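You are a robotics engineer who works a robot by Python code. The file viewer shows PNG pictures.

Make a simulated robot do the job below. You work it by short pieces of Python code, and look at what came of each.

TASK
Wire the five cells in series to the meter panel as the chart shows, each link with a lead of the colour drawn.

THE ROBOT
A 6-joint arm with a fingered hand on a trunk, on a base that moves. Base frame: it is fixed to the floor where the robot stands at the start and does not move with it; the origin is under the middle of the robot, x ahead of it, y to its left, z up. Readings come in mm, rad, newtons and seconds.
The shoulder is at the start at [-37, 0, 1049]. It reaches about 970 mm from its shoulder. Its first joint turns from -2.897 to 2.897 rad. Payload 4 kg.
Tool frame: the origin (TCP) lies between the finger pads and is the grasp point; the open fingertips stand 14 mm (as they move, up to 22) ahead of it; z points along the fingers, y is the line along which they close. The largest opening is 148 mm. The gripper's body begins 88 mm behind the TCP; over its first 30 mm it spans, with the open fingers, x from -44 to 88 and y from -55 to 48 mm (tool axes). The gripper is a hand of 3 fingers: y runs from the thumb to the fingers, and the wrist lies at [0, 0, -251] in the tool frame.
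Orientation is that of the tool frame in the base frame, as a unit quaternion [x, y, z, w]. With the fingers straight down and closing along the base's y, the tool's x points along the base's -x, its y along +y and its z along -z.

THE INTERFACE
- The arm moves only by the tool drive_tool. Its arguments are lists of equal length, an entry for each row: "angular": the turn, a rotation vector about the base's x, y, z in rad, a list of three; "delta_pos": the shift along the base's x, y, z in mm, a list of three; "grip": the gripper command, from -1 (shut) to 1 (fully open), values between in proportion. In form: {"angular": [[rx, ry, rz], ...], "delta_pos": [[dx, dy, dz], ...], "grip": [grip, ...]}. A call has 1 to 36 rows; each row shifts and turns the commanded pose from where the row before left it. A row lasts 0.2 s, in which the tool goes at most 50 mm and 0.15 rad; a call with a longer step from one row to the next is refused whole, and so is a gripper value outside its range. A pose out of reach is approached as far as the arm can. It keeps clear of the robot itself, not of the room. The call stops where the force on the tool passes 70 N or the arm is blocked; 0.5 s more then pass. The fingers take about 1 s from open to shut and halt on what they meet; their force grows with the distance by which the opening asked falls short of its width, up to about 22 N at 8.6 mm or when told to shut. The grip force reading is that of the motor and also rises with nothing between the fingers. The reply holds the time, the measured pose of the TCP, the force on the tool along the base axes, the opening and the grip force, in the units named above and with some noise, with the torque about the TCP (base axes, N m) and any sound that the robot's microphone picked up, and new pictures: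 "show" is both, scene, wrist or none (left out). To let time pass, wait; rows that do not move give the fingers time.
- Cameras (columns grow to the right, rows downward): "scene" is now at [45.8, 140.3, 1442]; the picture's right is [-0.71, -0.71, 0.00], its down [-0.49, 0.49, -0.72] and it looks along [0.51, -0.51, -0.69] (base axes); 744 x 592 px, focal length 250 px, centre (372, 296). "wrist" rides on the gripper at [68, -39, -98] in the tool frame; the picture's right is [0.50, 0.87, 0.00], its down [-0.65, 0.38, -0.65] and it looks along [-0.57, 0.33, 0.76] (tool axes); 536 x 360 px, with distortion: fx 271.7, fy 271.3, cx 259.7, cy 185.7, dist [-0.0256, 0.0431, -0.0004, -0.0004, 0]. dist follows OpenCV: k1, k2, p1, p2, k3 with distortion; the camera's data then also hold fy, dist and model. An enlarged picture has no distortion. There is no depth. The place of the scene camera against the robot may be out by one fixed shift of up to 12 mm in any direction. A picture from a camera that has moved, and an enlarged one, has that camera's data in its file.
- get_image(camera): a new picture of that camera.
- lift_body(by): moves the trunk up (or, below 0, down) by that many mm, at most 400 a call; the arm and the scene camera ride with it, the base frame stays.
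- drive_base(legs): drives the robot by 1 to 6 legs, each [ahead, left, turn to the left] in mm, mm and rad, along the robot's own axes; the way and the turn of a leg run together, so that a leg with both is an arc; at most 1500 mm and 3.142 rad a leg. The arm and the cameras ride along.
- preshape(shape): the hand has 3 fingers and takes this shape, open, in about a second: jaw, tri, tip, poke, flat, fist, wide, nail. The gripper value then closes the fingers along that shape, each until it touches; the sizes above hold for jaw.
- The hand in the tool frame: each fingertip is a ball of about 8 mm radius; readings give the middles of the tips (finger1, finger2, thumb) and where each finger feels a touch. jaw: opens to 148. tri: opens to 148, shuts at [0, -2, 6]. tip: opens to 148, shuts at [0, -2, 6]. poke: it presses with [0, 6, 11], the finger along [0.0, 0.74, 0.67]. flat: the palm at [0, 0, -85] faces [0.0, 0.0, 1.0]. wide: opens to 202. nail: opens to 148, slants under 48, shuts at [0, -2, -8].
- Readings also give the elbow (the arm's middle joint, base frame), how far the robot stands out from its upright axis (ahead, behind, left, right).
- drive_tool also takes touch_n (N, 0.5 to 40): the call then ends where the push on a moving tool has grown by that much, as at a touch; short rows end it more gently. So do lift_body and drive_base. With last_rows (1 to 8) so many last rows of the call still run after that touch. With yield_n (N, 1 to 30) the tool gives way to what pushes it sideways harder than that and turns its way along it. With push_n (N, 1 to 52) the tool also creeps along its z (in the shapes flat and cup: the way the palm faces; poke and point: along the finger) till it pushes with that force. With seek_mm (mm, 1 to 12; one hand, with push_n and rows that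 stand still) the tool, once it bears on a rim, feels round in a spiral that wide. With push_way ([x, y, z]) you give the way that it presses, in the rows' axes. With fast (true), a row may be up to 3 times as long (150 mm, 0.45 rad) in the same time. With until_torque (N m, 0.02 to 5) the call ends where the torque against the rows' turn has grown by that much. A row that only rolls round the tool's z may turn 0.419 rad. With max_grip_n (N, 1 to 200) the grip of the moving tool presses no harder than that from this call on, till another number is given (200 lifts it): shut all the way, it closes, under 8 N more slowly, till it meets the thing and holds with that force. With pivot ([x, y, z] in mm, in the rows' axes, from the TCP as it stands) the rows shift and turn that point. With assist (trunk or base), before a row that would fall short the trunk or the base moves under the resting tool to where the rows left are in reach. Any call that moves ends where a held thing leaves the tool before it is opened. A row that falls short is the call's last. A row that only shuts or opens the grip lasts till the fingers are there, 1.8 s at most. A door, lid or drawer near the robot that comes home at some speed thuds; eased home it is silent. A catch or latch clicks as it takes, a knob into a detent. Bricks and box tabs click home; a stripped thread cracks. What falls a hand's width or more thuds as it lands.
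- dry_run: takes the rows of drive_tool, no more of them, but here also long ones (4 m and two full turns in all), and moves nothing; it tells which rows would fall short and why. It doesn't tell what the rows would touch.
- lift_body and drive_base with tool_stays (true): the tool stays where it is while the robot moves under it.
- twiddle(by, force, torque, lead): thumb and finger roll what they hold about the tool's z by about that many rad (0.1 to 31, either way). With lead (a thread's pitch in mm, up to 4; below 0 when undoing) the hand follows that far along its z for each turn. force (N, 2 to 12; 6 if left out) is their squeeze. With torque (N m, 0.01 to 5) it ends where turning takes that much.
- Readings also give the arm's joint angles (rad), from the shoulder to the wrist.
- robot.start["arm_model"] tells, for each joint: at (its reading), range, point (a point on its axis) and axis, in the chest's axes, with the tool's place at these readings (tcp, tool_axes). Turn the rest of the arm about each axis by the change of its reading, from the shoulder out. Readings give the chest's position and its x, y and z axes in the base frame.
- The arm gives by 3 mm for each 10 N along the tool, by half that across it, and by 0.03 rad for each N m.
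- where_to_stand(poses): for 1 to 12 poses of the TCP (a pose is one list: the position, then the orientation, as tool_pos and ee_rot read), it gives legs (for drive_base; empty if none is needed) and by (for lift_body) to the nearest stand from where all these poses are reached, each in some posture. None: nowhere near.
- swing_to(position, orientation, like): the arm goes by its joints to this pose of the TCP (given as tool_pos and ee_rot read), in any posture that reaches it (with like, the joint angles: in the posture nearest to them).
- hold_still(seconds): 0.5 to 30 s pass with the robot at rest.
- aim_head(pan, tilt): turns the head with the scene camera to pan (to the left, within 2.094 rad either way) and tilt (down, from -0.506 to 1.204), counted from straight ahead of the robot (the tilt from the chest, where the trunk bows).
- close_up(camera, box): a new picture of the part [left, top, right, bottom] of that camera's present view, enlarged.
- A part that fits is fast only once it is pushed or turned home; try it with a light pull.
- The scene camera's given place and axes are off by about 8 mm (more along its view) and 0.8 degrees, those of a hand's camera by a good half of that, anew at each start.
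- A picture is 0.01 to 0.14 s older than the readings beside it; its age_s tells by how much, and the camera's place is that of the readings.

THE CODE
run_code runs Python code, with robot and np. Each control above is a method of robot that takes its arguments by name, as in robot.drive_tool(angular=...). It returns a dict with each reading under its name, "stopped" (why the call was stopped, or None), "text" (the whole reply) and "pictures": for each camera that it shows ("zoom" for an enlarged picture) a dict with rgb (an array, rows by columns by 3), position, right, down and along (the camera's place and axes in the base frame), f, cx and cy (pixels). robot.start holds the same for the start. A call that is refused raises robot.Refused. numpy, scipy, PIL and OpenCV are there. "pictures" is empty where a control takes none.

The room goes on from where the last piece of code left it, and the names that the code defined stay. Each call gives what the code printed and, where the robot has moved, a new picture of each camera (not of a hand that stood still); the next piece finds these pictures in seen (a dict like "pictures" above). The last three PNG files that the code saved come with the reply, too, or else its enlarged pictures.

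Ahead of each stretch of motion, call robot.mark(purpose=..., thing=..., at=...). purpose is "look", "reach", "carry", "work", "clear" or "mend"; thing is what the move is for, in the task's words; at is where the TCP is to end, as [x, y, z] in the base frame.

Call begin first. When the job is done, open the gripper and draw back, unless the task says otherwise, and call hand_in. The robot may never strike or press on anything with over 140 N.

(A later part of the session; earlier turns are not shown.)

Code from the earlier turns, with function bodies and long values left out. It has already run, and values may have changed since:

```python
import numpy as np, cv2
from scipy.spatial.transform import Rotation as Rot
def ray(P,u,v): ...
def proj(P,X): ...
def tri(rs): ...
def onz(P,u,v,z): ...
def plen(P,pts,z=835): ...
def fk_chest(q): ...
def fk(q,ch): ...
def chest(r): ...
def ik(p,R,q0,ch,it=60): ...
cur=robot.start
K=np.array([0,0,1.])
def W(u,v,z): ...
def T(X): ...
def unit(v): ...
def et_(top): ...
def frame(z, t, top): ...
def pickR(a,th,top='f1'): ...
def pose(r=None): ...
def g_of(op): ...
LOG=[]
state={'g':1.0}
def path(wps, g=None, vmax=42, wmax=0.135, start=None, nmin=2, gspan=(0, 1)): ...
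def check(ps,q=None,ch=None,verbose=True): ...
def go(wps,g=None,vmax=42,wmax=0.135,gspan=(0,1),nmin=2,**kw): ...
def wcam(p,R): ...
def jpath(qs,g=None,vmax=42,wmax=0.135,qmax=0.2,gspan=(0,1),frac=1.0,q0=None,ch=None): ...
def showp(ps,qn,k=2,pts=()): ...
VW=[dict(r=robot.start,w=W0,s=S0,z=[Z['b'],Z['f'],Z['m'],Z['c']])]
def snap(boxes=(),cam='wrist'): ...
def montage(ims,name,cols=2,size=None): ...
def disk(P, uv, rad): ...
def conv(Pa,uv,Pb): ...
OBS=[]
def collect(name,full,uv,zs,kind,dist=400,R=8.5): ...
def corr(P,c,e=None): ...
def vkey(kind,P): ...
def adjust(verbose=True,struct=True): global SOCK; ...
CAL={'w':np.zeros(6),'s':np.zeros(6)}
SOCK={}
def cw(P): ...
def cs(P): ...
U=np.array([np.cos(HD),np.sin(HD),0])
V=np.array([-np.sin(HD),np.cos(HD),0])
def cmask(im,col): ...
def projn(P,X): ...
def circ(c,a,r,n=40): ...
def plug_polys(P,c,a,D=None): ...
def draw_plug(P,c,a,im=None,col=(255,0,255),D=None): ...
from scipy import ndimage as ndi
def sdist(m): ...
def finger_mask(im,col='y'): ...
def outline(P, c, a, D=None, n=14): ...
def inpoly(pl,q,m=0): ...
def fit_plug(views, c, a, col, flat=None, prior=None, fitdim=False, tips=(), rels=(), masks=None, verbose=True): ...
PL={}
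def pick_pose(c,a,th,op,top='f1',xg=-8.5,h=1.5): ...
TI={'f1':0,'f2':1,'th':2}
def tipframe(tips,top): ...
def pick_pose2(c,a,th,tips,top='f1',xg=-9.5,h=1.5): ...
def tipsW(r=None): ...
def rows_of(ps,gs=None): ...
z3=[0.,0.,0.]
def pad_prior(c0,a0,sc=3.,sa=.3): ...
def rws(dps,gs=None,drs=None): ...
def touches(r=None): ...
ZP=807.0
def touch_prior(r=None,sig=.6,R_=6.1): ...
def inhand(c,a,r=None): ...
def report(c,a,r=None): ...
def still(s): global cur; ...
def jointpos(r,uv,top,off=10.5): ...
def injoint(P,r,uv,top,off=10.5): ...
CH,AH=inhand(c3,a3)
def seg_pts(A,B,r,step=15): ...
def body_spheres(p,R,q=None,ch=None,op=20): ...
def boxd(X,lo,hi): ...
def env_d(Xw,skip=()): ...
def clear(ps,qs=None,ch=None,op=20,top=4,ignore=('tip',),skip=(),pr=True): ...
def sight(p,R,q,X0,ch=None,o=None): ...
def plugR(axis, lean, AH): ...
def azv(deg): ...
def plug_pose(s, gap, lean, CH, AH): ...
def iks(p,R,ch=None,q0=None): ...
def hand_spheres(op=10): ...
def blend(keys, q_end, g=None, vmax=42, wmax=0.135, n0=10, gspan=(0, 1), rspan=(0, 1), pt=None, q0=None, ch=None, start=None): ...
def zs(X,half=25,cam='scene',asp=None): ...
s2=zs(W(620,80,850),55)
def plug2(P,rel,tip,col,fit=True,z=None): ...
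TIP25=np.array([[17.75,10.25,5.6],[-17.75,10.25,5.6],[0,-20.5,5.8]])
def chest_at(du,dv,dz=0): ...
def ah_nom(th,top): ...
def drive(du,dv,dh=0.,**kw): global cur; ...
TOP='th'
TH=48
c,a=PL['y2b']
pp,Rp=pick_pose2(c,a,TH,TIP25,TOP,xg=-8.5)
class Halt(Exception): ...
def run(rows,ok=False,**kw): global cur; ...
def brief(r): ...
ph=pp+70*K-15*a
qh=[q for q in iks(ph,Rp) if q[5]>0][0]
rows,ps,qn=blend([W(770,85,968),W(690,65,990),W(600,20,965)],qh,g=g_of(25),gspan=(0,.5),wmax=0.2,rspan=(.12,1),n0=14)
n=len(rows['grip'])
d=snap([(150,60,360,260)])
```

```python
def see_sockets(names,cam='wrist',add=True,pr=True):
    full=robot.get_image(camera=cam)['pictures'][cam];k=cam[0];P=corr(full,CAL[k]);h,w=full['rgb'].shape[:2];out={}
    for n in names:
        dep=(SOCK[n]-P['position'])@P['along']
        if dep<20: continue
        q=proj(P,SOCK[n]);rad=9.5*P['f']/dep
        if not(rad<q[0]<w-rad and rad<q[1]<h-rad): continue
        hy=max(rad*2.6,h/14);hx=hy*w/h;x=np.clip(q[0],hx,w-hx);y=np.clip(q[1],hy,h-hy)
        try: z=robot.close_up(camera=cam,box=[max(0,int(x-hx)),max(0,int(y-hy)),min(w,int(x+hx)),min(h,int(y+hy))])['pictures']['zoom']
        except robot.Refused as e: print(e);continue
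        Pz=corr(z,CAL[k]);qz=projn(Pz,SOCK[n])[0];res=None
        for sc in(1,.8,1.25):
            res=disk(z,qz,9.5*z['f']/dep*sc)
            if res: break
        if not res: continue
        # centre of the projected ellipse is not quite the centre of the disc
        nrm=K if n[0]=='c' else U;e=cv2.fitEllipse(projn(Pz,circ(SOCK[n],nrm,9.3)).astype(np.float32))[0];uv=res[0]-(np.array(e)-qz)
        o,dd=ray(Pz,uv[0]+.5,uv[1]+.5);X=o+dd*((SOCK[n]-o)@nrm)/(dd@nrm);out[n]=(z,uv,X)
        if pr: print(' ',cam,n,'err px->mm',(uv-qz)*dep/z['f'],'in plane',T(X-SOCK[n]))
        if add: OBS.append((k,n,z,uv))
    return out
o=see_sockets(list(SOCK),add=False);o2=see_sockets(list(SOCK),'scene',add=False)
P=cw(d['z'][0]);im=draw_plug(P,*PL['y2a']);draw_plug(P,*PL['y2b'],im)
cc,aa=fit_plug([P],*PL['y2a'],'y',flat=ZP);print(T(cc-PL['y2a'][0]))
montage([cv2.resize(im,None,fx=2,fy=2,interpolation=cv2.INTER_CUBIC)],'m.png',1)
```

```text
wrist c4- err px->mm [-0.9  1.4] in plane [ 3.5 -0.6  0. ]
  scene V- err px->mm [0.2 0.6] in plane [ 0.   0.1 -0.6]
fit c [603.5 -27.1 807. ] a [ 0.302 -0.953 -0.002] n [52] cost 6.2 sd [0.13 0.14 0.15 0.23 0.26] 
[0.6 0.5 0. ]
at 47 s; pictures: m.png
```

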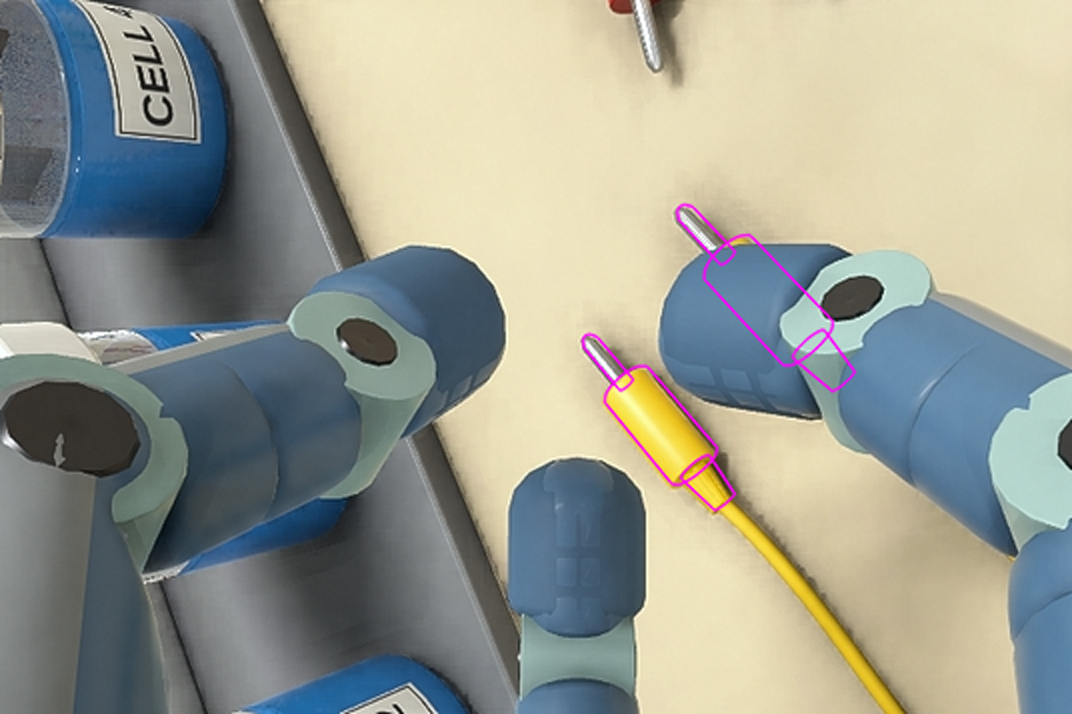

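```python
def find_in(z,k,names,add=True):
    Pz=corr(z,CAL[k]);h,w=z['rgb'].shape[:2]
    for n in names:
        dep=(SOCK[n]-Pz['position'])@Pz['along'];qz=projn(Pz,SOCK[n])[0]
        if dep<20 or not(0<qz[0]<w and 0<qz[1]<h): continue
        res=None
        for sc in(1,.8,1.25):
            res=disk(z,qz,9.5*z['f']/dep*sc)
            if res: break
        if not res: continue
        nrm=K if n[0]=='c' else U;e=cv2.fitEllipse(projn(Pz,circ(SOCK[n],nrm,9.3)).astype(np.float32));uv=res[0]-(np.array(e[0])-qz)
        print(n,'err',(uv-qz)*dep/z['f'],'radius',round(9.3*res[1]/(max(e[1])/2),2))
        if add: OBS.append((k,n,z,uv))
print([(i,v['r']['time']) for i,v in enumerate(VW)])
find_in(VW[-3]['z'][0],'w',['c1+'])
OBS.append(('w','c4-',o['c4-'][0],o['c4-'][1]));OBS.append(('s','V-',o2['V-'][0],o2['V-'][1]))
adjust()
```

```text
[(0, 0.0), (1, 2.8), (2, 5.7), (3, 7.5), (4, 10.9), (5, 12.7), (6, 14.1), (7, 18.0), (8, 19.4), (9, 20.5), (10, 25.1), (11, 25.9), (12, 27.0), (13, 29.0), (14, 34.1), (15, 40.8), (16, 47.1)]
c1+ err [ 1.6 -0.4] radius 9.07
cost 5.066773715911211 w [-3.598  -2.2325  0.2475 -0.0023 -0.0021 -0.0078] sd [0.4987 1.0841 0.8444 0.0031 0.0014 0.0043] 
s [-6.5488 -7.369   2.3711 -0.0122 -0.0096  0.    ] 
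plane [  0.006  -29.9726  54.5736]
rms mm 0.07545755994760119 max 0.4502115878858739
A [ 844.5   11.6 1014.3] [1.4 1.1 0.8] | B [ 844.8  -32.7 1014.3] [1.6 1.  0.7]
C [ 844.5   11.8 1054.3] [1.4 1.2 0.8] | D [ 844.8  -32.5 1054.3] [1.6 1.1 0.7]
IN [ 846.5 -324.2 1014.5] [3.3 2.  0.8] | M+ [ 845.7 -178.4 1014.3] [2.4 1.2 0.7]
M- [ 845.4 -134.  1014.3] [2.1 1.1 0.7] | OUT [ 846.3 -280.  1014.4] [3.  1.7 0.7]
V+ [ 843.9  112.6 1014.2] [1.1 1.1 0.8] | V- [ 843.7  156.4 1014.2] [1.2 1.2 0.8]
c1+ [728.2 116.7 900. ] [0.5 0.5 0.6] | c1- [728.  156.6 900. ] [0.7 0.5 0.7]
c2+ [728.6   6.7 900. ] [0.9 0.5 0.7] | c2- [728.4  46.7 900. ] [0.7 0.5 0.7]
c3+ [ 729.1 -103.4  900. ] [1.4 0.7 0.7] | c3- [728.9 -63.3 900. ] [1.2 0.6 0.7]
c4+ [ 729.6 -213.8  900. ] [2.  0.9 0.6] | c4- [ 729.5 -173.6  900.1] [1.8 1.  0.7]
c5+ [ 730.1 -324.3  900. ] [2.8 1.8 0.7] | c5- [ 730.2 -284.1  900. ] [2.4 1.6 0.7]
at 47 s; pictures: none, as the robot has not moved
```

```python
ZP=806.5
def plug2(P,rel,tip,col,fit=True,z=None):
    z=ZP if z is None else z
    A,B=onz(P,*rel,z),onz(P,*tip,z);a=unit(B-A);c=(A+B)/2-3*a
    if fit: c,a=fit_plug([P],c,a,col,flat=z,verbose=False)
    print('plug',T(c),'az %.0f'%np.degrees(np.arctan2(a@V,a@U)),'len %.0f'%np.linalg.norm(B-A));return c,unit([a[0],a[1],0])
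P=cs(s2)
for n,(rel,tip) in {'y1X':((210,364),(299,329)),'y1Y':((152,388),(191,441)),'y2a':((543,299),(602,250)),'y2b':((588,328),(646,276))}.items(): PL[n]=plug2(P,rel,tip,'y')
cc,aa=fit_plug([cw(d['z'][0])],*PL['y2a'],'y',flat=ZP)
c,a=PL['y2b'];c=c+cc-PL['y2a'][0]
pp,Rp=pick_pose2(c,a,TH,TIP25,TOP,xg=-8.5)
r=go([(pp+14*K,Rp)],vmax=30)
def look_plug(c,a,col,flat=True,half=55,**kw):
    z=zs(c,half,'wrist');P=cw(z);c,a=fit_plug([P],c,a,col,flat=ZP if flat else None,**kw)
    montage([cv2.resize(draw_plug(P,c,a),None,fx=1.5,fy=1.5,interpolation=cv2.INTER_CUBIC)],'m.png',1);return c,a,P
c,a,P=look_plug(c,a,'y');a=unit([a[0],a[1],0]);touches();print(cur['fingertips'])
```

```text
plug [670.4 150.8 806.5] az -99 len 52
plug [653.9 203.7 806.5] az -171 len 52
plug [604.4 -27.5 806.5] az -71 len 51
plug [567.7 -39.3 806.5] az -72 len 51
fit c [604.3 -28.1 806.5] a [ 0.305 -0.952 -0.003] n [52] cost 5.2 sd [0.13 0.14 0.15 0.23 0.26] 
t 48.1 | uvz [565.4 -34.1 833.3] F [-0.2 -0.3  0.4] w 24.5 gf 0.0 q [-0.22, 0.6, 0.0, 1.88, -1.18, 0.99, -0.6] 
    stops so far 1
fit c [565.3 -39.7 806.4] a [ 0.3   -0.954 -0.004] n [40] cost 4.2 sd [0.14 0.13 0.15 0.23 0.26] 
   tipsW [array([547.5, -37.5, 822.2]), array([582.2, -25.8, 821.9]), array([570.8, -50.3, 844.6])] touchW []
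[[18.0, 9.8, 5.8], [-18.6, 10.2, 5.6], [-0.1, -19.8, 5.2]]
at 48 s; pictures: scene, wrist, m.png
```

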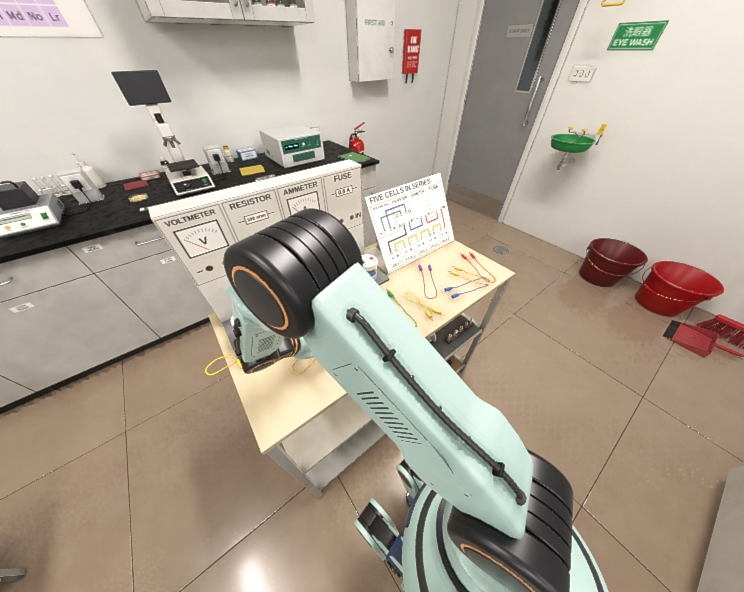

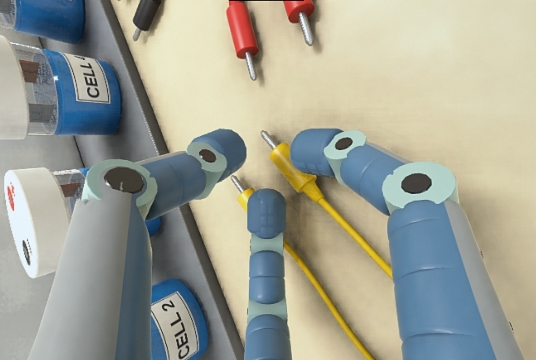

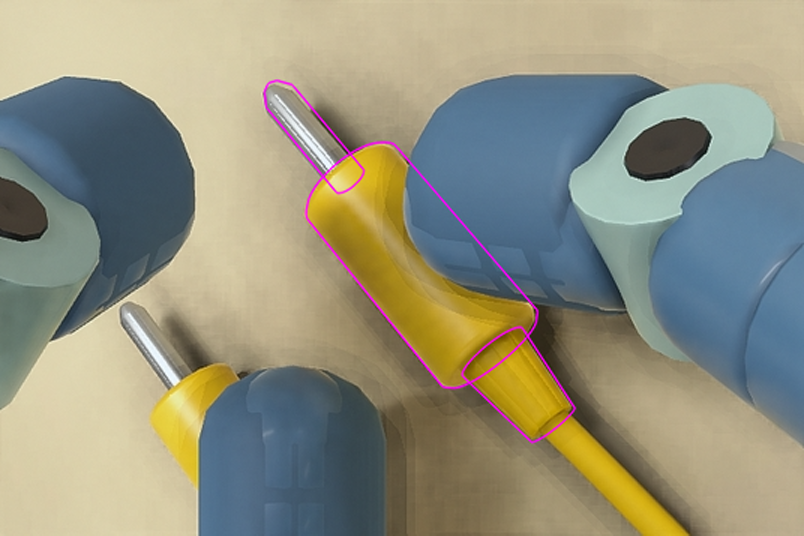

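```python
pp,Rp=pick_pose2(c,a,TH,TIP25,TOP,xg=-8.0)
ps=[pose()]+[(pp+h*K,Rp) for h in (9,4.5,1.5,-.8,-2.4,-3.4,-3.4)]
r=run(rows_of(ps));touches()
r=run(rws([-.8*K,z3,z3],[g_of(17),-1,-1]),max_grip_n=7);touches()
```

```text
t 50.0 | uvz [564.5 -32.9 818. ] F [-1.   0.7  5.6] w 24.4 gf 0.1 q [-0.22, 0.64, 0.0, 1.87, -1.19, 0.98, -0.55] 
    stops so far 1
   tipsW [array([547.4, -36.7, 808.7]), array([580.2, -26.4, 808.9]), array([569.7, -49.1, 829.4])] touchW [array([543.7, -37.7, 799.2]), array([582.8, -24.6, 800. ]), None]
t 55.8 | uvz [563.8 -35.7 817.4] F [ 0.1  0.1 -0.4] w 18.3 gf 6.8 q [-0.22, 0.64, 0.0, 1.87, -1.2, 0.98, -0.55] 
    stops so far 1
   tipsW [array([552. , -38.5, 811. ]), array([575.4, -31.4, 811.6]), array([566.3, -44.1, 823. ])] touchW [array([557.5, -37.2, 809.9]), array([569.8, -33.7, 809.9]), None]
at 56 s; pictures: scene, wrist
```

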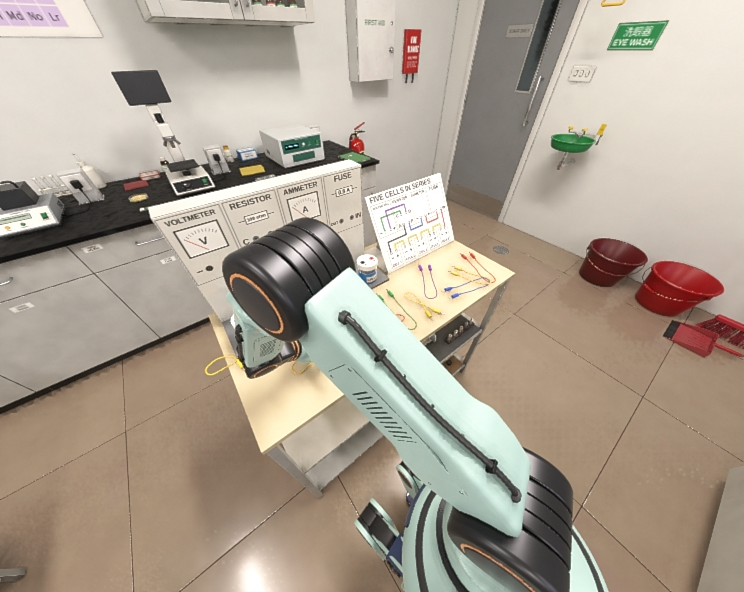

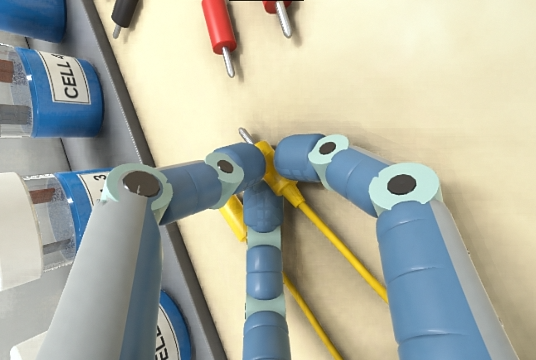

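```python
def find_tip(P,c,a):
    # refine the pin's tip in the picture by its contrast with what lies behind it
    im=cv2.GaussianBlur(P['rgb'].astype(np.float32),(0,0),1.0);A,B=projn(P,np.array([c+19*a,c+28.7*a]));k=P['f']/((c+24*a-P['position'])@P['along'])
    t=unit(B-A);n=np.array([-t[1],t[0]]);L=np.linalg.norm(B-A)
    def samp(q): return np.stack([ndi.map_coordinates(im[...,j],q.T[::-1],order=1,mode='nearest') for j in range(3)],1)
    cs_=[];ss=np.linspace(-5,5,81)
    for f in np.linspace(.1,.75,7):
        o=A+(B-A)*f;v=samp(o+np.outer(ss*k,n));g=np.linalg.norm(np.gradient(v,axis=0),axis=1);g=np.minimum(g,np.percentile(g,90))
        sc=[(g[i-16]*g[i+16])**.5-.5*(g[max(i-23,0)]+g[min(i+23,80)])/2 for i in range(20,61)];sc=ndi.gaussian_filter1d(sc,1.2);cs_.append(sc)
    sc=np.sum(cs_,0);off=ss[20+np.argmax(sc)]
    o=B+off*k*n;s2_=np.linspace(-4,4,65);v=np.mean([samp(o+np.outer(s2_*k,t)+e*k*n) for e in(-.35,0,.35)],0)
    bg=v[-8:].mean(0);dist=np.linalg.norm(v-bg,axis=1);thr=max(12,.4*np.percentile(dist[:24],60));j=np.where(dist>thr)[0]
    al=s2_[j.max()] if len(j) else 0
    return o+(al-.3)*k*t,off,al
def pinch_prior(r=None,sig=.7):
    r=r or cur;p,R=pose(r);ts=[p+R@np.array(t) for t in r.get('touch',[]) if t is not None]
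    i=TI[TOP];tt=[p+R@np.array(t) for j,t in enumerate(r.get('touch',[None]*3)) if t is not None and j!=i]
    if len(tt)!=2: return touch_prior(r)
    m=(tt[0]+tt[1])/2
    return lambda cc,aa: np.cross(m-cc,aa)/sig
def held(col,tip=None,init=None,box=None,extra=(),name='m.png',prior=None):
    global CH,AH,HP
    p,R=pose();c0,a0=(p+R@CH,R@AH) if init is None else init
    if tip is None or 'HP' not in globals(): HP=cw(zs(c0+3*a0,55,'wrist') if box is None else robot.close_up(camera='wrist',box=box)['pictures']['zoom'])
    P=HP;pr=prior or pinch_prior()
    c,a=fit_plug([P],c0,a0,col,prior=pr,verbose=False,tips=[(0,tip)] if tip else ())
    for it in range(2):
        uv,off,al=(np.array(tip,float),0,0) if tip else find_tip(P,c,a)
        c,a=fit_plug([P],c,a,col,prior=pr,tips=[(0,uv)],verbose=it==1)
    CH,AH=inhand(c,a);report(c,a);im=draw_plug(P,c,a);cv2.drawMarker(im,tuple(int(round(x)) for x in uv),(0,255,0),0,8)
    montage([im,P['rgb']]+[e for e in extra],name);return c,a
c,a=held('y',init=(c+3*K,a))
```

```text
fit c [565.1 -41.3 809.3] a [ 0.293 -0.956  0.008] n [19] cost 2.0 sd [0.34 0.23 0.49 0.17 0.19] 
in hand c [0.54 2.33 9.65] a [ 0.01 -0.67  0.74] phi 41.9 az -89
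    touch x -6.1 r 6.0 ang -83
    touch x -5.8 r 6.7 ang 85
at 58 s; pictures: m.png
```

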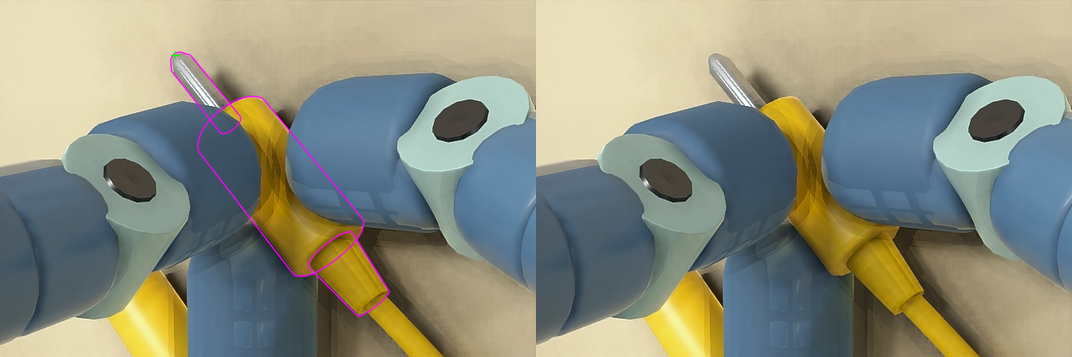

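```python
S='c2+';LEAN=-108
ph,Rh=plug_pose(S,12,azv(LEAN),CH,AH);qh=iks(ph,Rh)[0];print(qh)
pm=ph-50*U-6*V+2*K;qm=ik(pm,Rh,qh,chest(cur))[0]
rows,ps,qn=blend([c+35*K+6*U,W(620,-18,910)],qm,pt=CH,rspan=(.08,1),qmax=0.2) if False else blend([c+35*K+6*U,W(620,-18,910)],qm,pt=CH,rspan=(.08,1))
for i in range(0,len(ps),3):
    p,R=ps[i]
    with np.printoptions(precision=2): print(i,T(p+R@CH).round(),T(R@AH),qn[i])
clear(ps,qn,op=10)
robot.mark(purpose='carry',thing='first plug of the second yellow lead, to cell 2 plus',at=[float(x) for x in ph-28*K])
r=run(rows,show='both');touches()
c,a=held('y')
```

```text
[ 0.4  0.7  0.   1.2  0.9  1.2 -1.9]
0 [565. -41. 809.] [ 0.29 -0.96  0.01] [-0.22  0.64  0.    1.87 -1.2   0.98 -0.55]
3 [572. -41. 849.] [ 0.11 -0.98 -0.15] [-0.16  0.55  0.    1.76 -0.88  1.   -0.76]
6 [590. -33. 881.] [-0.1  -0.89 -0.44] [-0.03  0.51  0.    1.58 -0.44  1.04 -1.07]
9 [616. -20. 907.] [-0.17 -0.67 -0.72] [ 0.12  0.5   0.    1.45  0.01  1.07 -1.38]
12 [644. -10. 927.] [-0.14 -0.36 -0.92] [ 0.27  0.52  0.    1.41  0.45  1.1  -1.68]
15 [675.  -0. 942.] [-0.02 -0.04 -1.  ] [ 0.38  0.57  0.    1.42  0.86  1.13 -1.96]
clear [('table', (5, 'fin', 0)), ('cell2', (39, 'tip', 16)), ('cell3', (46, 'fin', 16)), ('tray', (79, 'fin', 0))]
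t 61.7 | uvz [677.1  -7.4 946.5] F [ 0.1 -0.1  0.2] w 17.7 gf 7.1 q [0.39, 0.58, 0.0, 1.42, 0.92, 1.13, -2.0] 
    stops so far 1
   tipsW [array([667.4,   2.4, 947.2]), array([690.6,  -5.5, 947.3]), array([675.4, -12.6, 937.7])] touchW [array([673.6,   2.6, 947.5]), array([684.3,  -1.9, 947.7]), None]
fit c [678.3   0.1 941. ] a [-0.097 -0.128 -0.987] n [18] cost 5.2 sd [0.48 0.34 0.34 0.26 0.13] 
in hand c [1.25 1.88 9.01] a [ 0.07 -0.77  0.63] phi 50.8 az -85
    touch x -6.3 r 5.6 ang -87
    touch x -6.9 r 6.1 ang 83
at 62 s; pictures: scene, wrist, m.png
```

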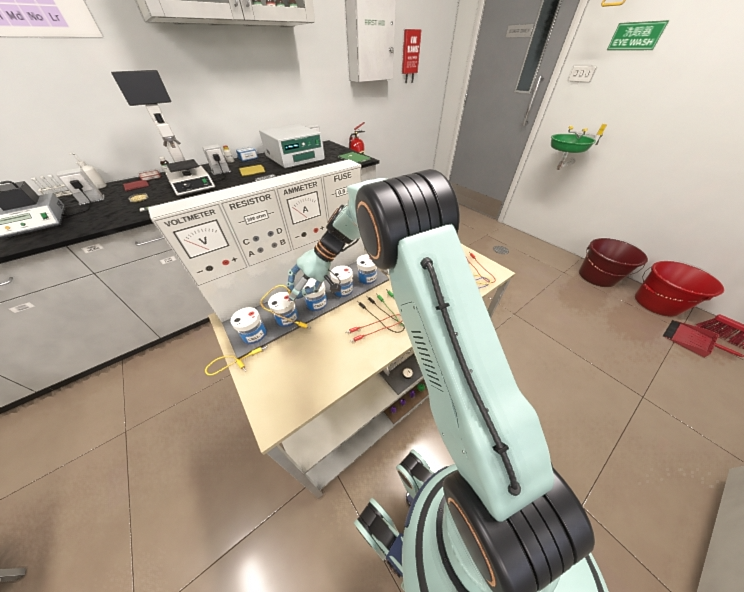

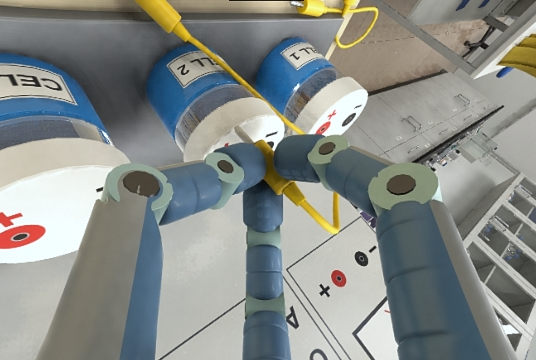

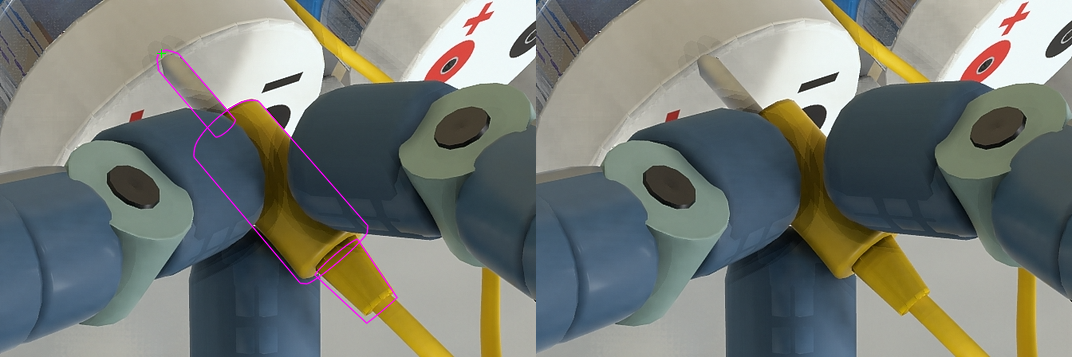

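```python
s1=zs(c,20);s2=zs(W(650,20,880),50)
P1=cs(s1)
mk=(cmask(HP['rgb'],'y')*255).astype(np.uint8)
montage([draw_plug(P1,c,a),s2['rgb'],np.dstack([mk]*3)],'m.png')
print(cv2.cvtColor(HP['rgb'],cv2.COLOR_RGB2HSV)[[150,200,250,280,120],[268,275,310,360,250]])
```

```text
[[ 22 203  98]
 [ 23 230  60]
 [ 23 200 130]
 [ 24 228 140]
 [ 23 210 143]]
at 62 s; pictures: m.png
```

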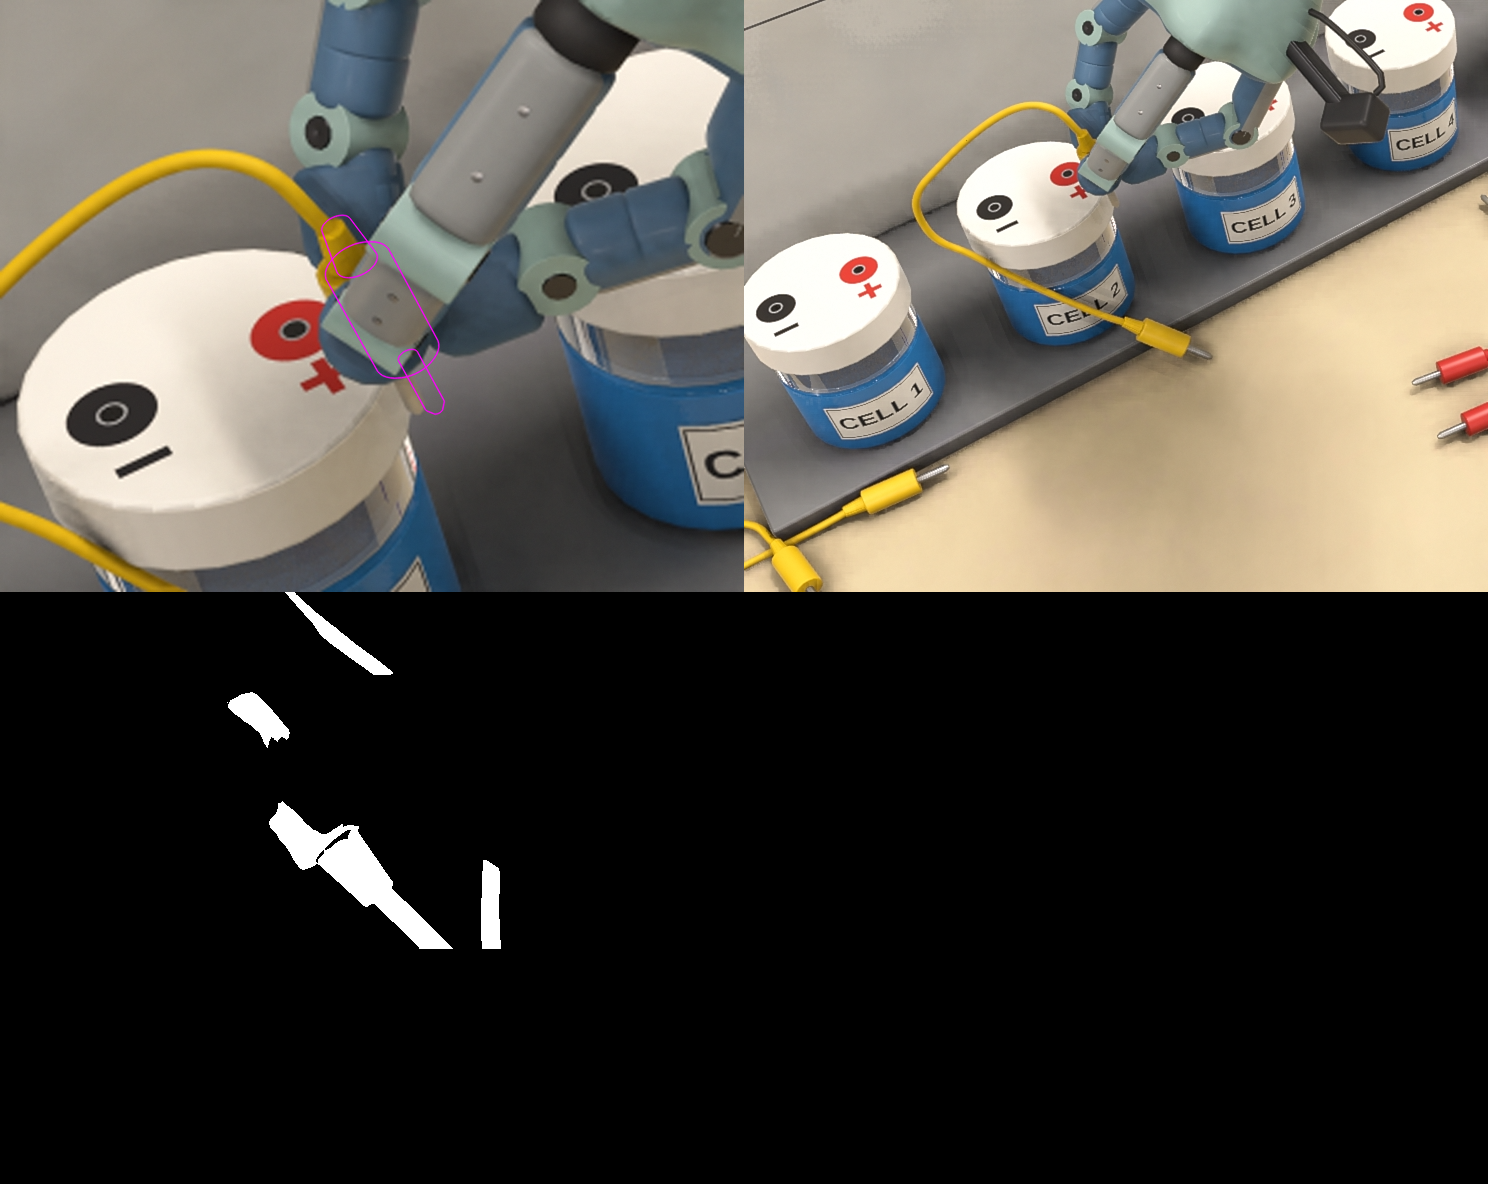

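```python
def cmask(im,col):
    h=cv2.cvtColor(cv2.GaussianBlur(im,(3,3),0),cv2.COLOR_RGB2HSV).astype(int);H_,S_,V_=h[...,0],h[...,1],h[...,2]
    if col=='y': return (H_>17)&(H_<35)&(S_>140)&(V_>25)
    if col=='r': return ((H_<9)|(H_>170))&(S_>110)&(V_>25)
    if col=='g': return (H_>45)&(H_<80)&(S_>100)&(V_>20)
    if col=='b': return (H_>105)&(H_<120)&(S_>150)&(V_>30)
    if col=='p': return (H_>125)&(H_<160)&(S_>80)&(V_>20)
    if col=='k': return (V_<85)&(S_<80)
c1_,a1_=fit_plug([HP],c,a,'y',prior=pinch_prior(),tips=[(0,(163,55))]);report(c1_,a1_)
c2_,a2_=fit_plug([HP,P1],c1_,a1_,'y',prior=pinch_prior(),tips=[(0,(163,55)),(1,(417,409))],rels=[(1,(335,226))]);report(c2_,a2_)
print('tip single',T(c1_+29*a1_),'stereo',T(c2_+29*a2_),tri([ray(HP,163,55),ray(P1,417,409)]))
montage([cv2.resize(draw_plug(HP,c2_,a2_,draw_plug(HP,c1_,a1_,None,(0,255,255))),None,fx=1.38,fy=1.38),draw_plug(P1,c2_,a2_,draw_plug(P1,c1_,a1_,None,(0,255,255)))],'m.png')
find_in(s1,'s',['c2-'],add=False);find_in(s2,'s',['c2-','c1+','c1-','c4+'],add=False)
```

```text
fit c [678.4   0.1 941. ] a [-0.074 -0.109 -0.991] n [18] cost 5.0 sd [0.49 0.35 0.35 0.22 0.18] 
in hand c [1.17 1.93 9.13] a [ 0.05 -0.76  0.65] phi 49.4 az -86
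    touch x -6.4 r 5.5 ang -88
    touch x -6.8 r 6.1 ang 83
fit c [680.1   1.6 939.7] a [-0.034 -0.085 -0.996] n [16, 20] cost 70.5 sd [0.15 0.09 0.15 0.08 0.07] 
in hand c [-0.05  2.49 11.38] a [ 0.02 -0.73  0.68] phi 47.3 az -89
    touch x -7.7 r 6.8 ang -74
    touch x -7.8 r 5.8 ang 61
tip single [676.2  -3.  912.3] stereo [679.1  -0.9 910.8] (array([673.7, -88.7, 910.7]), [0.8, 0.8])
c2- err [-0.2 -0.1] radius 8.99
c2- err [-0.2 -0.1] radius 8.89
c1+ err [-0.1 -0.2] radius 8.91
c1- err [-0.  -0.2] radius 8.89
c4+ err [-0.2  0.1] radius 8.88
at 62 s; pictures: m.png
```

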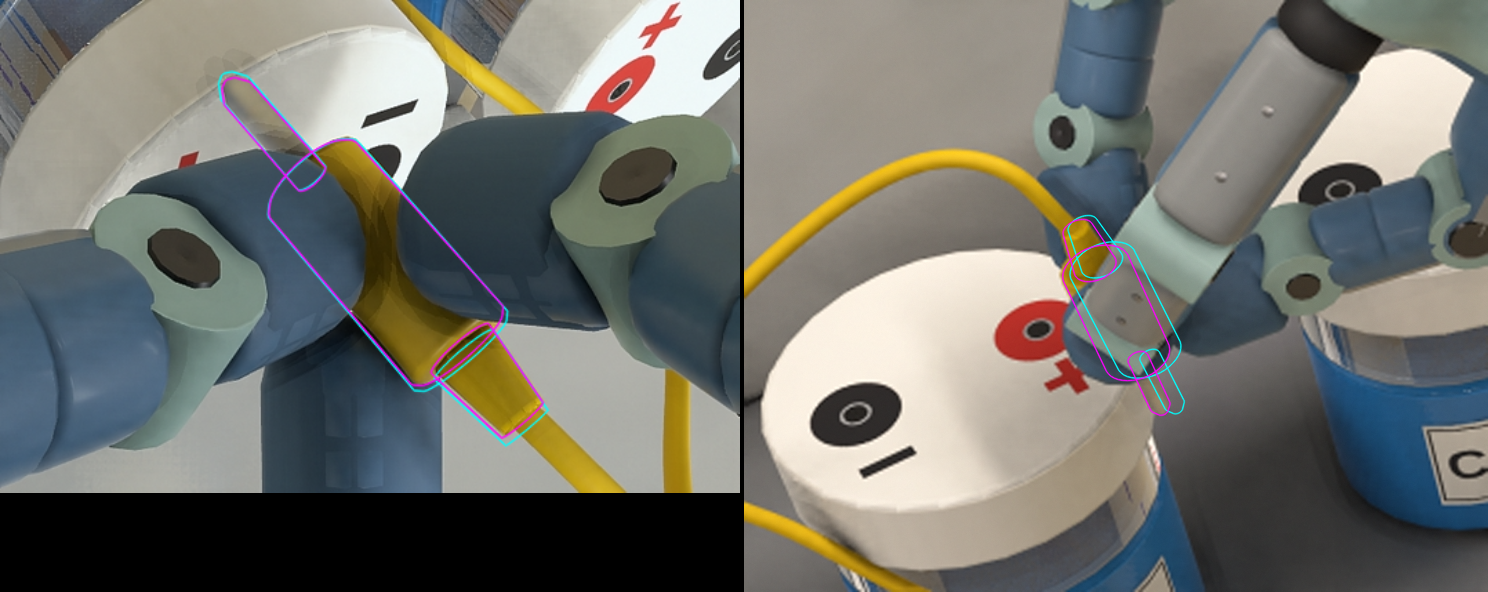

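```python
CH,AH=inhand(c2_,a2_)
def plug_to(s,gap,off=np.zeros(3)):
    # least turn that lays the held plug on the socket's axis
    p,R=pose();axis=-K if s[0]=='c' else U;a=R@AH;v=np.cross(a,axis);n=np.linalg.norm(v)
    R2=(Rot.from_rotvec(v/n*np.arctan2(n,a@axis)).as_matrix() if n>1e-9 else np.eye(3))@R
    return SOCK[s]+off-axis*(gap+29)-R2@CH,R2
p1,R1=plug_to(S,6);p0,R0=pose()
r=go([((p0+p1)/2+3*K,R1),(p1,R1)],vmax=16,show='both');touches()
p,R=pose();c,a=p+R@CH,R@AH
HP=cw(zs(c+5*a,58,'wrist'));P1=cs(zs(c+10*a,17))
def two(c,a,Ps,name='m.png',marks=()):
    ims=[]
    for P in Ps:
        im=draw_plug(P,c,a)
        for X in marks: cv2.drawMarker(im,tuple(int(round(x)) for x in projn(P,X)[0]),(0,255,0),0,8)
        ims.append(im)
    montage(ims,name)
two(c,a,[HP,P1],marks=[SOCK[S]])
```

```text
t 63.3 | uvz [725.5  -2.1 940.9] F [ 0.6 -0.3  0.2] w 17.7 gf 7.2 q [0.38, 0.72, 0.0, 1.21, 0.98, 1.2, -1.98] 
    stops so far 1
   tipsW [array([715.7,   7.5, 942.1]), array([738.9,  -0.3, 942.3]), array([724. ,  -6.6, 931.7])] touchW [array([722.1,   6.9, 941.7]), array([733.1,   2.8, 941.6]), None]
at 63 s; pictures: scene, wrist, m.png
```

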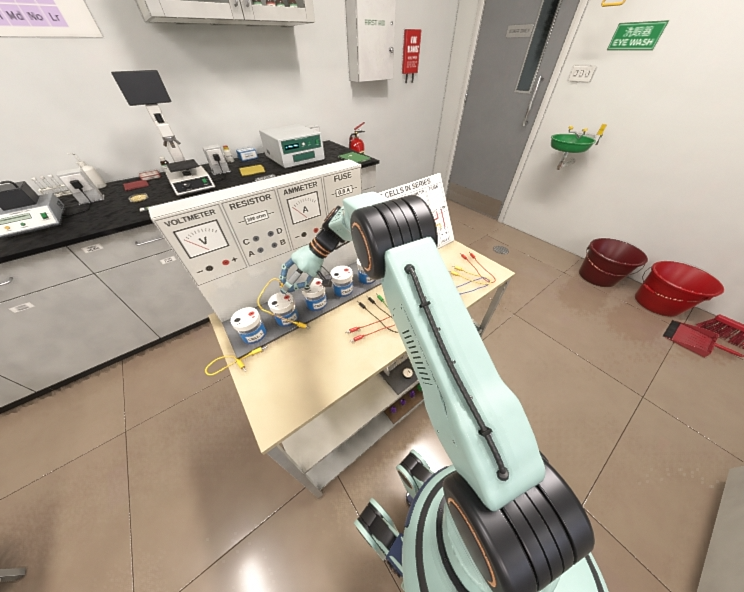

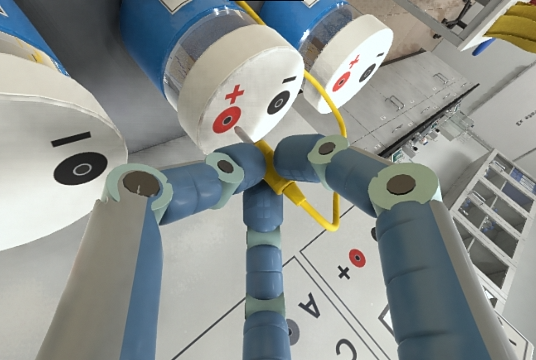

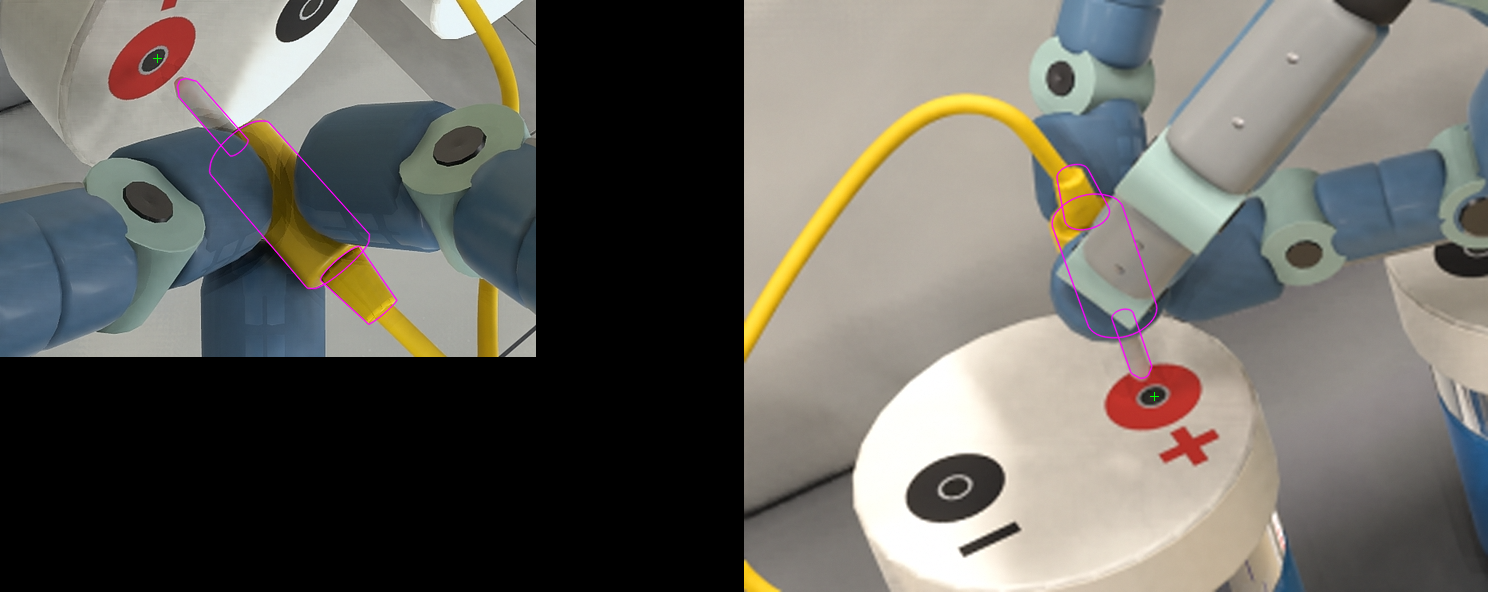

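```python
o=see_sockets(['c2+','c2-','c3-','c1+','V+'],'wrist');o2=see_sockets(['c2+','c2-','c1+','c1-','V-','V+','A','B','C','D','c4+','c5-'],'scene',pr=False)
adjust()
def recal(P,k):
    # a corrected picture anew, from its raw place
    d=dict(P);d.update(P['raw']);return cw(d) if k=='w' else cs(d)
HP=cw(zs(c+5*a,58,'wrist'));P1=cs(zs(c+10*a,17))
def pinch_prior(r=None):
    r=r or cur;p,R=pose(r);i=TI[TOP];tc=r.get('touch',[None]*3)
    tw=tipsW(r);j,k=(i+1)%3,(i+2)%3
    if tc[j] is None or tc[k] is None: return touch_prior(r)
    m=p+R@(np.array(tc[j])+np.array(tc[k]))/2;s=unit(tw[j]-tw[k]);e=R@et_(TOP)
    def f(cc,aa):
        dd=cc+((m-cc)@aa)*aa-m;up=unit(np.cross(s,aa));up*=np.sign(up@(e-R[:,2]))
        return np.array([dd@s/.6,(dd@up+1.5)/1.5,aa@s/.06])
    return f
uv,off,al=find_tip(HP,c,a);print(uv,off,al)
c1_,a1_=fit_plug([HP],c,a,'y',prior=pinch_prior(),tips=[(0,uv)]);report(c1_,a1_)
uv1,off,al=find_tip(P1,c,a);print(uv1,off,al)
c,a=fit_plug([HP,P1],c,a,'y',prior=pinch_prior(),tips=[(0,uv),(1,(1143-744,377))]);report(c,a)
print('tip - socket',T(c+29*a-SOCK[S]),'single',T(c1_+29*a1_-SOCK[S]))
two(c,a,[HP,P1],marks=[SOCK[S]])
```

```text
wrist c2+ err px->mm [-0.8  0.1] in plane [-0.2 -1.1  0. ]
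  wrist c2- err px->mm [-1.   0.2] in plane [-0.2 -1.5  0. ]
  wrist c3- err px->mm [-0.7  0.3] in plane [ 0.  -0.7  0. ]
  wrist V+ err px->mm [0.1 0.2] in plane [-0.  -0.   0.2]
cost 7.083624793375151 w [-3.4596 -2.6208  0.2426 -0.0034 -0.0027 -0.0054] sd [0.4406 0.7011 0.722  0.0022 0.0012 0.0031] 
s [-5.4115 -8.8884  1.8468 -0.0145 -0.0102  0.0009] 
plane [  0.0035 -30.1839  53.9507]
rms mm 0.07036007516612784 max 0.4532916199894185
A [ 843.9   11.1 1014.4] [0.9 0.7 0.6] | B [ 844.1  -33.2 1014.3] [1.  0.7 0.6]
C [ 843.9   11.2 1054.4] [0.9 0.8 0.6] | D [ 844.1  -33.1 1054.3] [1.  0.8 0.6]
IN [ 845.1 -324.3 1014.3] [2.4 1.5 0.6] | M+ [ 844.6 -178.8 1014.3] [1.7 0.8 0.6]
M- [ 844.4 -134.4 1014.3] [1.5 0.7 0.6] | OUT [ 844.9 -280.2 1014.3] [2.2 1.2 0.6]
V+ [ 843.5  112.1 1014.4] [0.6 0.7 0.6] | V- [ 843.4  155.9 1014.4] [0.6 0.8 0.6]
c1+ [728.4 116.4 899.9] [0.4 0.4 0.5] | c1- [728.4 156.4 899.8] [0.5 0.4 0.5]
c2+ [728.6   6.4 899.8] [0.6 0.3 0.5] | c2- [728.7  46.4 899.7] [0.5 0.3 0.5]
c3+ [ 728.6 -103.6  899.8] [1.1 0.6 0.5] | c3- [728.6 -63.6 899.9] [0.9 0.4 0.5]
c4+ [ 728.8 -213.9  899.8] [1.5 0.7 0.5] | c4- [ 728.9 -173.8  899.9] [1.3 0.7 0.5]
c5+ [ 728.9 -324.3  899.8] [2.1 1.4 0.5] | c5- [ 729.2 -284.1  899.8] [1.8 1.1 0.5]
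[173.9  72.5] 0.0 2.0
fit c [728.1   6.9 934.9] a [-0.079 -0.071 -0.994] n [17] cost 3.1 sd [0.69 0.48 0.41 0.25 0.21] 
in hand c [ 0.31  2.02 10.91] a [ 0.07 -0.79  0.61] phi 52.4 az -85
    touch x -6.3 r 6.5 ang -65
    touch x -6.7 r 6.4 ang 65
[409.9 387.6] -0.125 3.0
fit c [729.4   8.  933. ] a [ 0.019  0.006 -1.   ] n [20, 29] cost 84.1 sd [0.16 0.1  0.18 0.07 0.08] 
in hand c [-0.56  1.56 13.26] a [ 0.   -0.72  0.69] phi 46.4 az -90
    touch x -8.8 r 7.2 ang -64
    touch x -8.5 r 6.4 ang 55
tip - socket [1.3 1.8 4.2] single [-2.8 -1.5  6.3]
at 63 s; pictures: m.png
```

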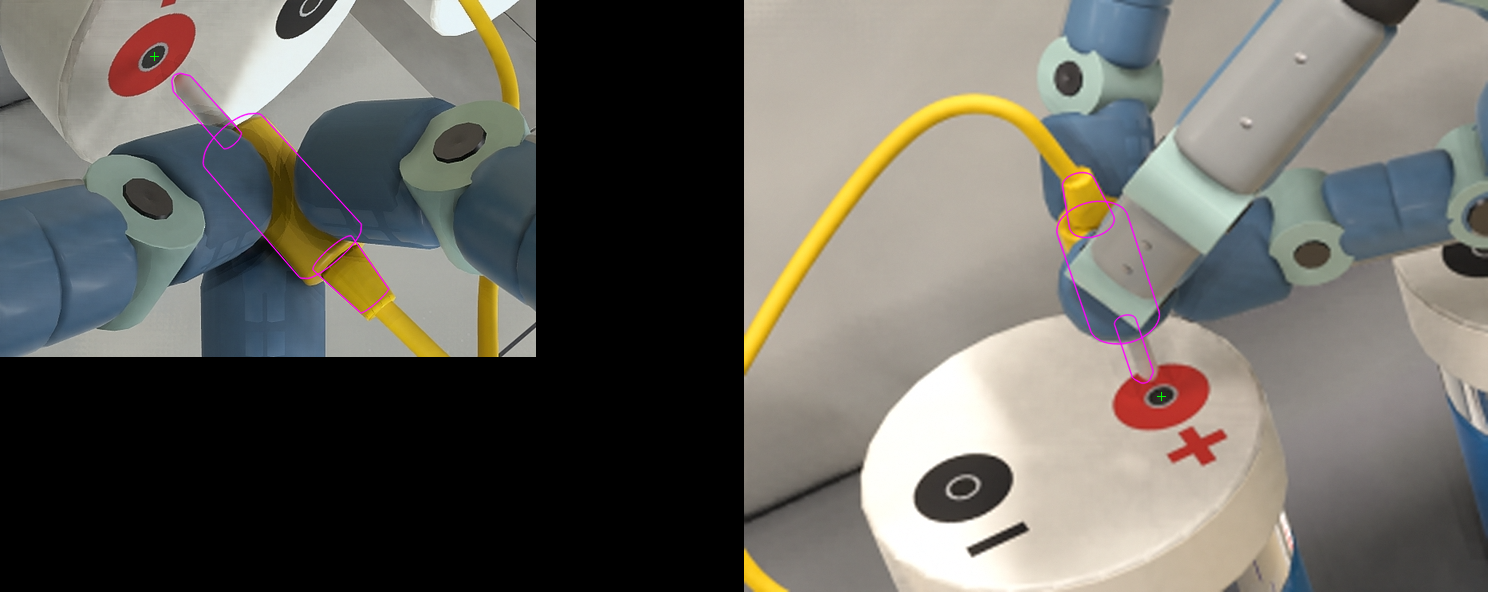

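```python
def find_pin(P,c,a,rng=2.5):
    im=cv2.GaussianBlur(P['rgb'].astype(np.float32),(0,0),.8);A,B=projn(P,np.array([c+18*a,c+26*a]));k=P['f']/((c+22*a-P['position'])@P['along'])
    t=unit(B-A);n=np.array([-t[1],t[0]]);fm=finger_mask(P['rgb'],'k' if COL=='b' else COL)
    ss=np.arange(-6,6.01,.1);S_=[];fs=[]
    for f in np.linspace(0,1,13):
        q=A+(B-A)*f+np.outer(ss*k,n)
        if ndi.map_coordinates(fm.astype(float),q[40:81].T[::-1],order=1,mode='nearest').max()>.5: continue
        v=np.stack([ndi.map_coordinates(im[...,j],q.T[::-1],order=1,mode='nearest') for j in range(3)],1)
        g=np.linalg.norm(np.gradient(v,axis=0),axis=1);g=np.sqrt(g/(g.mean()+.3));S_.append(g);fs.append(f)
    if len(S_)<3: return None
    g=np.mean(S_,0);idx=np.arange(60-int(rng*10),61+int(rng*10));sc=g[idx-20]+g[idx+20]-.5*(g[idx-28]+g[idx+28])-.3*np.abs(g[idx-20]-g[idx+20])
    sc=ndi.gaussian_filter1d(sc,1);off=ss[idx[np.argmax(sc)]];f=np.mean(fs)
    return (18+8*f,A+(B-A)*f+off*k*n,n,k,off,float(sc.max()))
def fit2(Ps,c,a,prior=None,tips=(),pins=True,verbose=True):
    base=prior or (lambda cc,aa:np.zeros(1))
    if pins: c,a=fit_plug(Ps,c,a,COL,prior=lambda cc,aa:np.r_[base(cc,aa),(cc-c)/3,(aa-a)/.15],tips=tips,verbose=False)
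    for it in range(2 if pins else 1):
        F=[find_pin(P,c,a) if pins else None for P in Ps]
        def pr(cc,aa): return np.r_[base(cc,aa),[(projn(P,cc+f[0]*aa)[0]-f[1])@f[2]/f[3]/.12 for P,f in zip(Ps,F) if f and f[5]>.5]]
        c,a=fit_plug(Ps,c,a,COL,prior=pr,tips=tips,verbose=verbose and it==(1 if pins else 0))
    if verbose: print('pins',[f and (round(f[4],2),round(f[5],2)) for f in F])
    return c,a
COL='y';p,R=pose()
c1_,a1_=fit2([HP],p+R@CH,R@AH,pinch_prior());report(c1_,a1_)
c,a=fit2([HP,P1],p+R@CH,R@AH,pinch_prior());report(c,a)
print('tip - socket',T(c+29*a-SOCK[S]),'single',T(c1_+29*a1_-SOCK[S]))
two(c,a,[HP,P1],marks=[SOCK[S]])
```

```text
fit c [728.7   7.5 934.5] a [ 0.036  0.026 -0.999] n [17] cost 1.1 sd [0.85 0.6  0.54 0.5  1.06] 
pins [(np.float64(-0.0), 2.87)]
in hand c [-0.1   2.23 11.73] a [-0.01 -0.71  0.71] phi 45.0 az -91
    touch x -7.4 r 6.4 ang -69
    touch x -7.0 r 6.4 ang 63
fit c [731.1   6.3 948.5] a [-0.096  0.043 -0.994] n [14, 26] cost 57.9 sd [0.22 0.11 0.37 0.16 0.08] 
pins [(np.float64(-0.1), 2.68), (np.float64(-0.1), 3.05)]
in hand c [-2.96 12.07  1.96] a [ 0.12 -0.72  0.69] phi 46.7 az -80
    touch x 7.6 r 8.3 ang -68
    touch x 6.5 r 4.6 ang 60
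tip - socket [-0.3  1.2 19.8] single [1.1 1.9 5.8]
at 63 s; pictures: m.png
```

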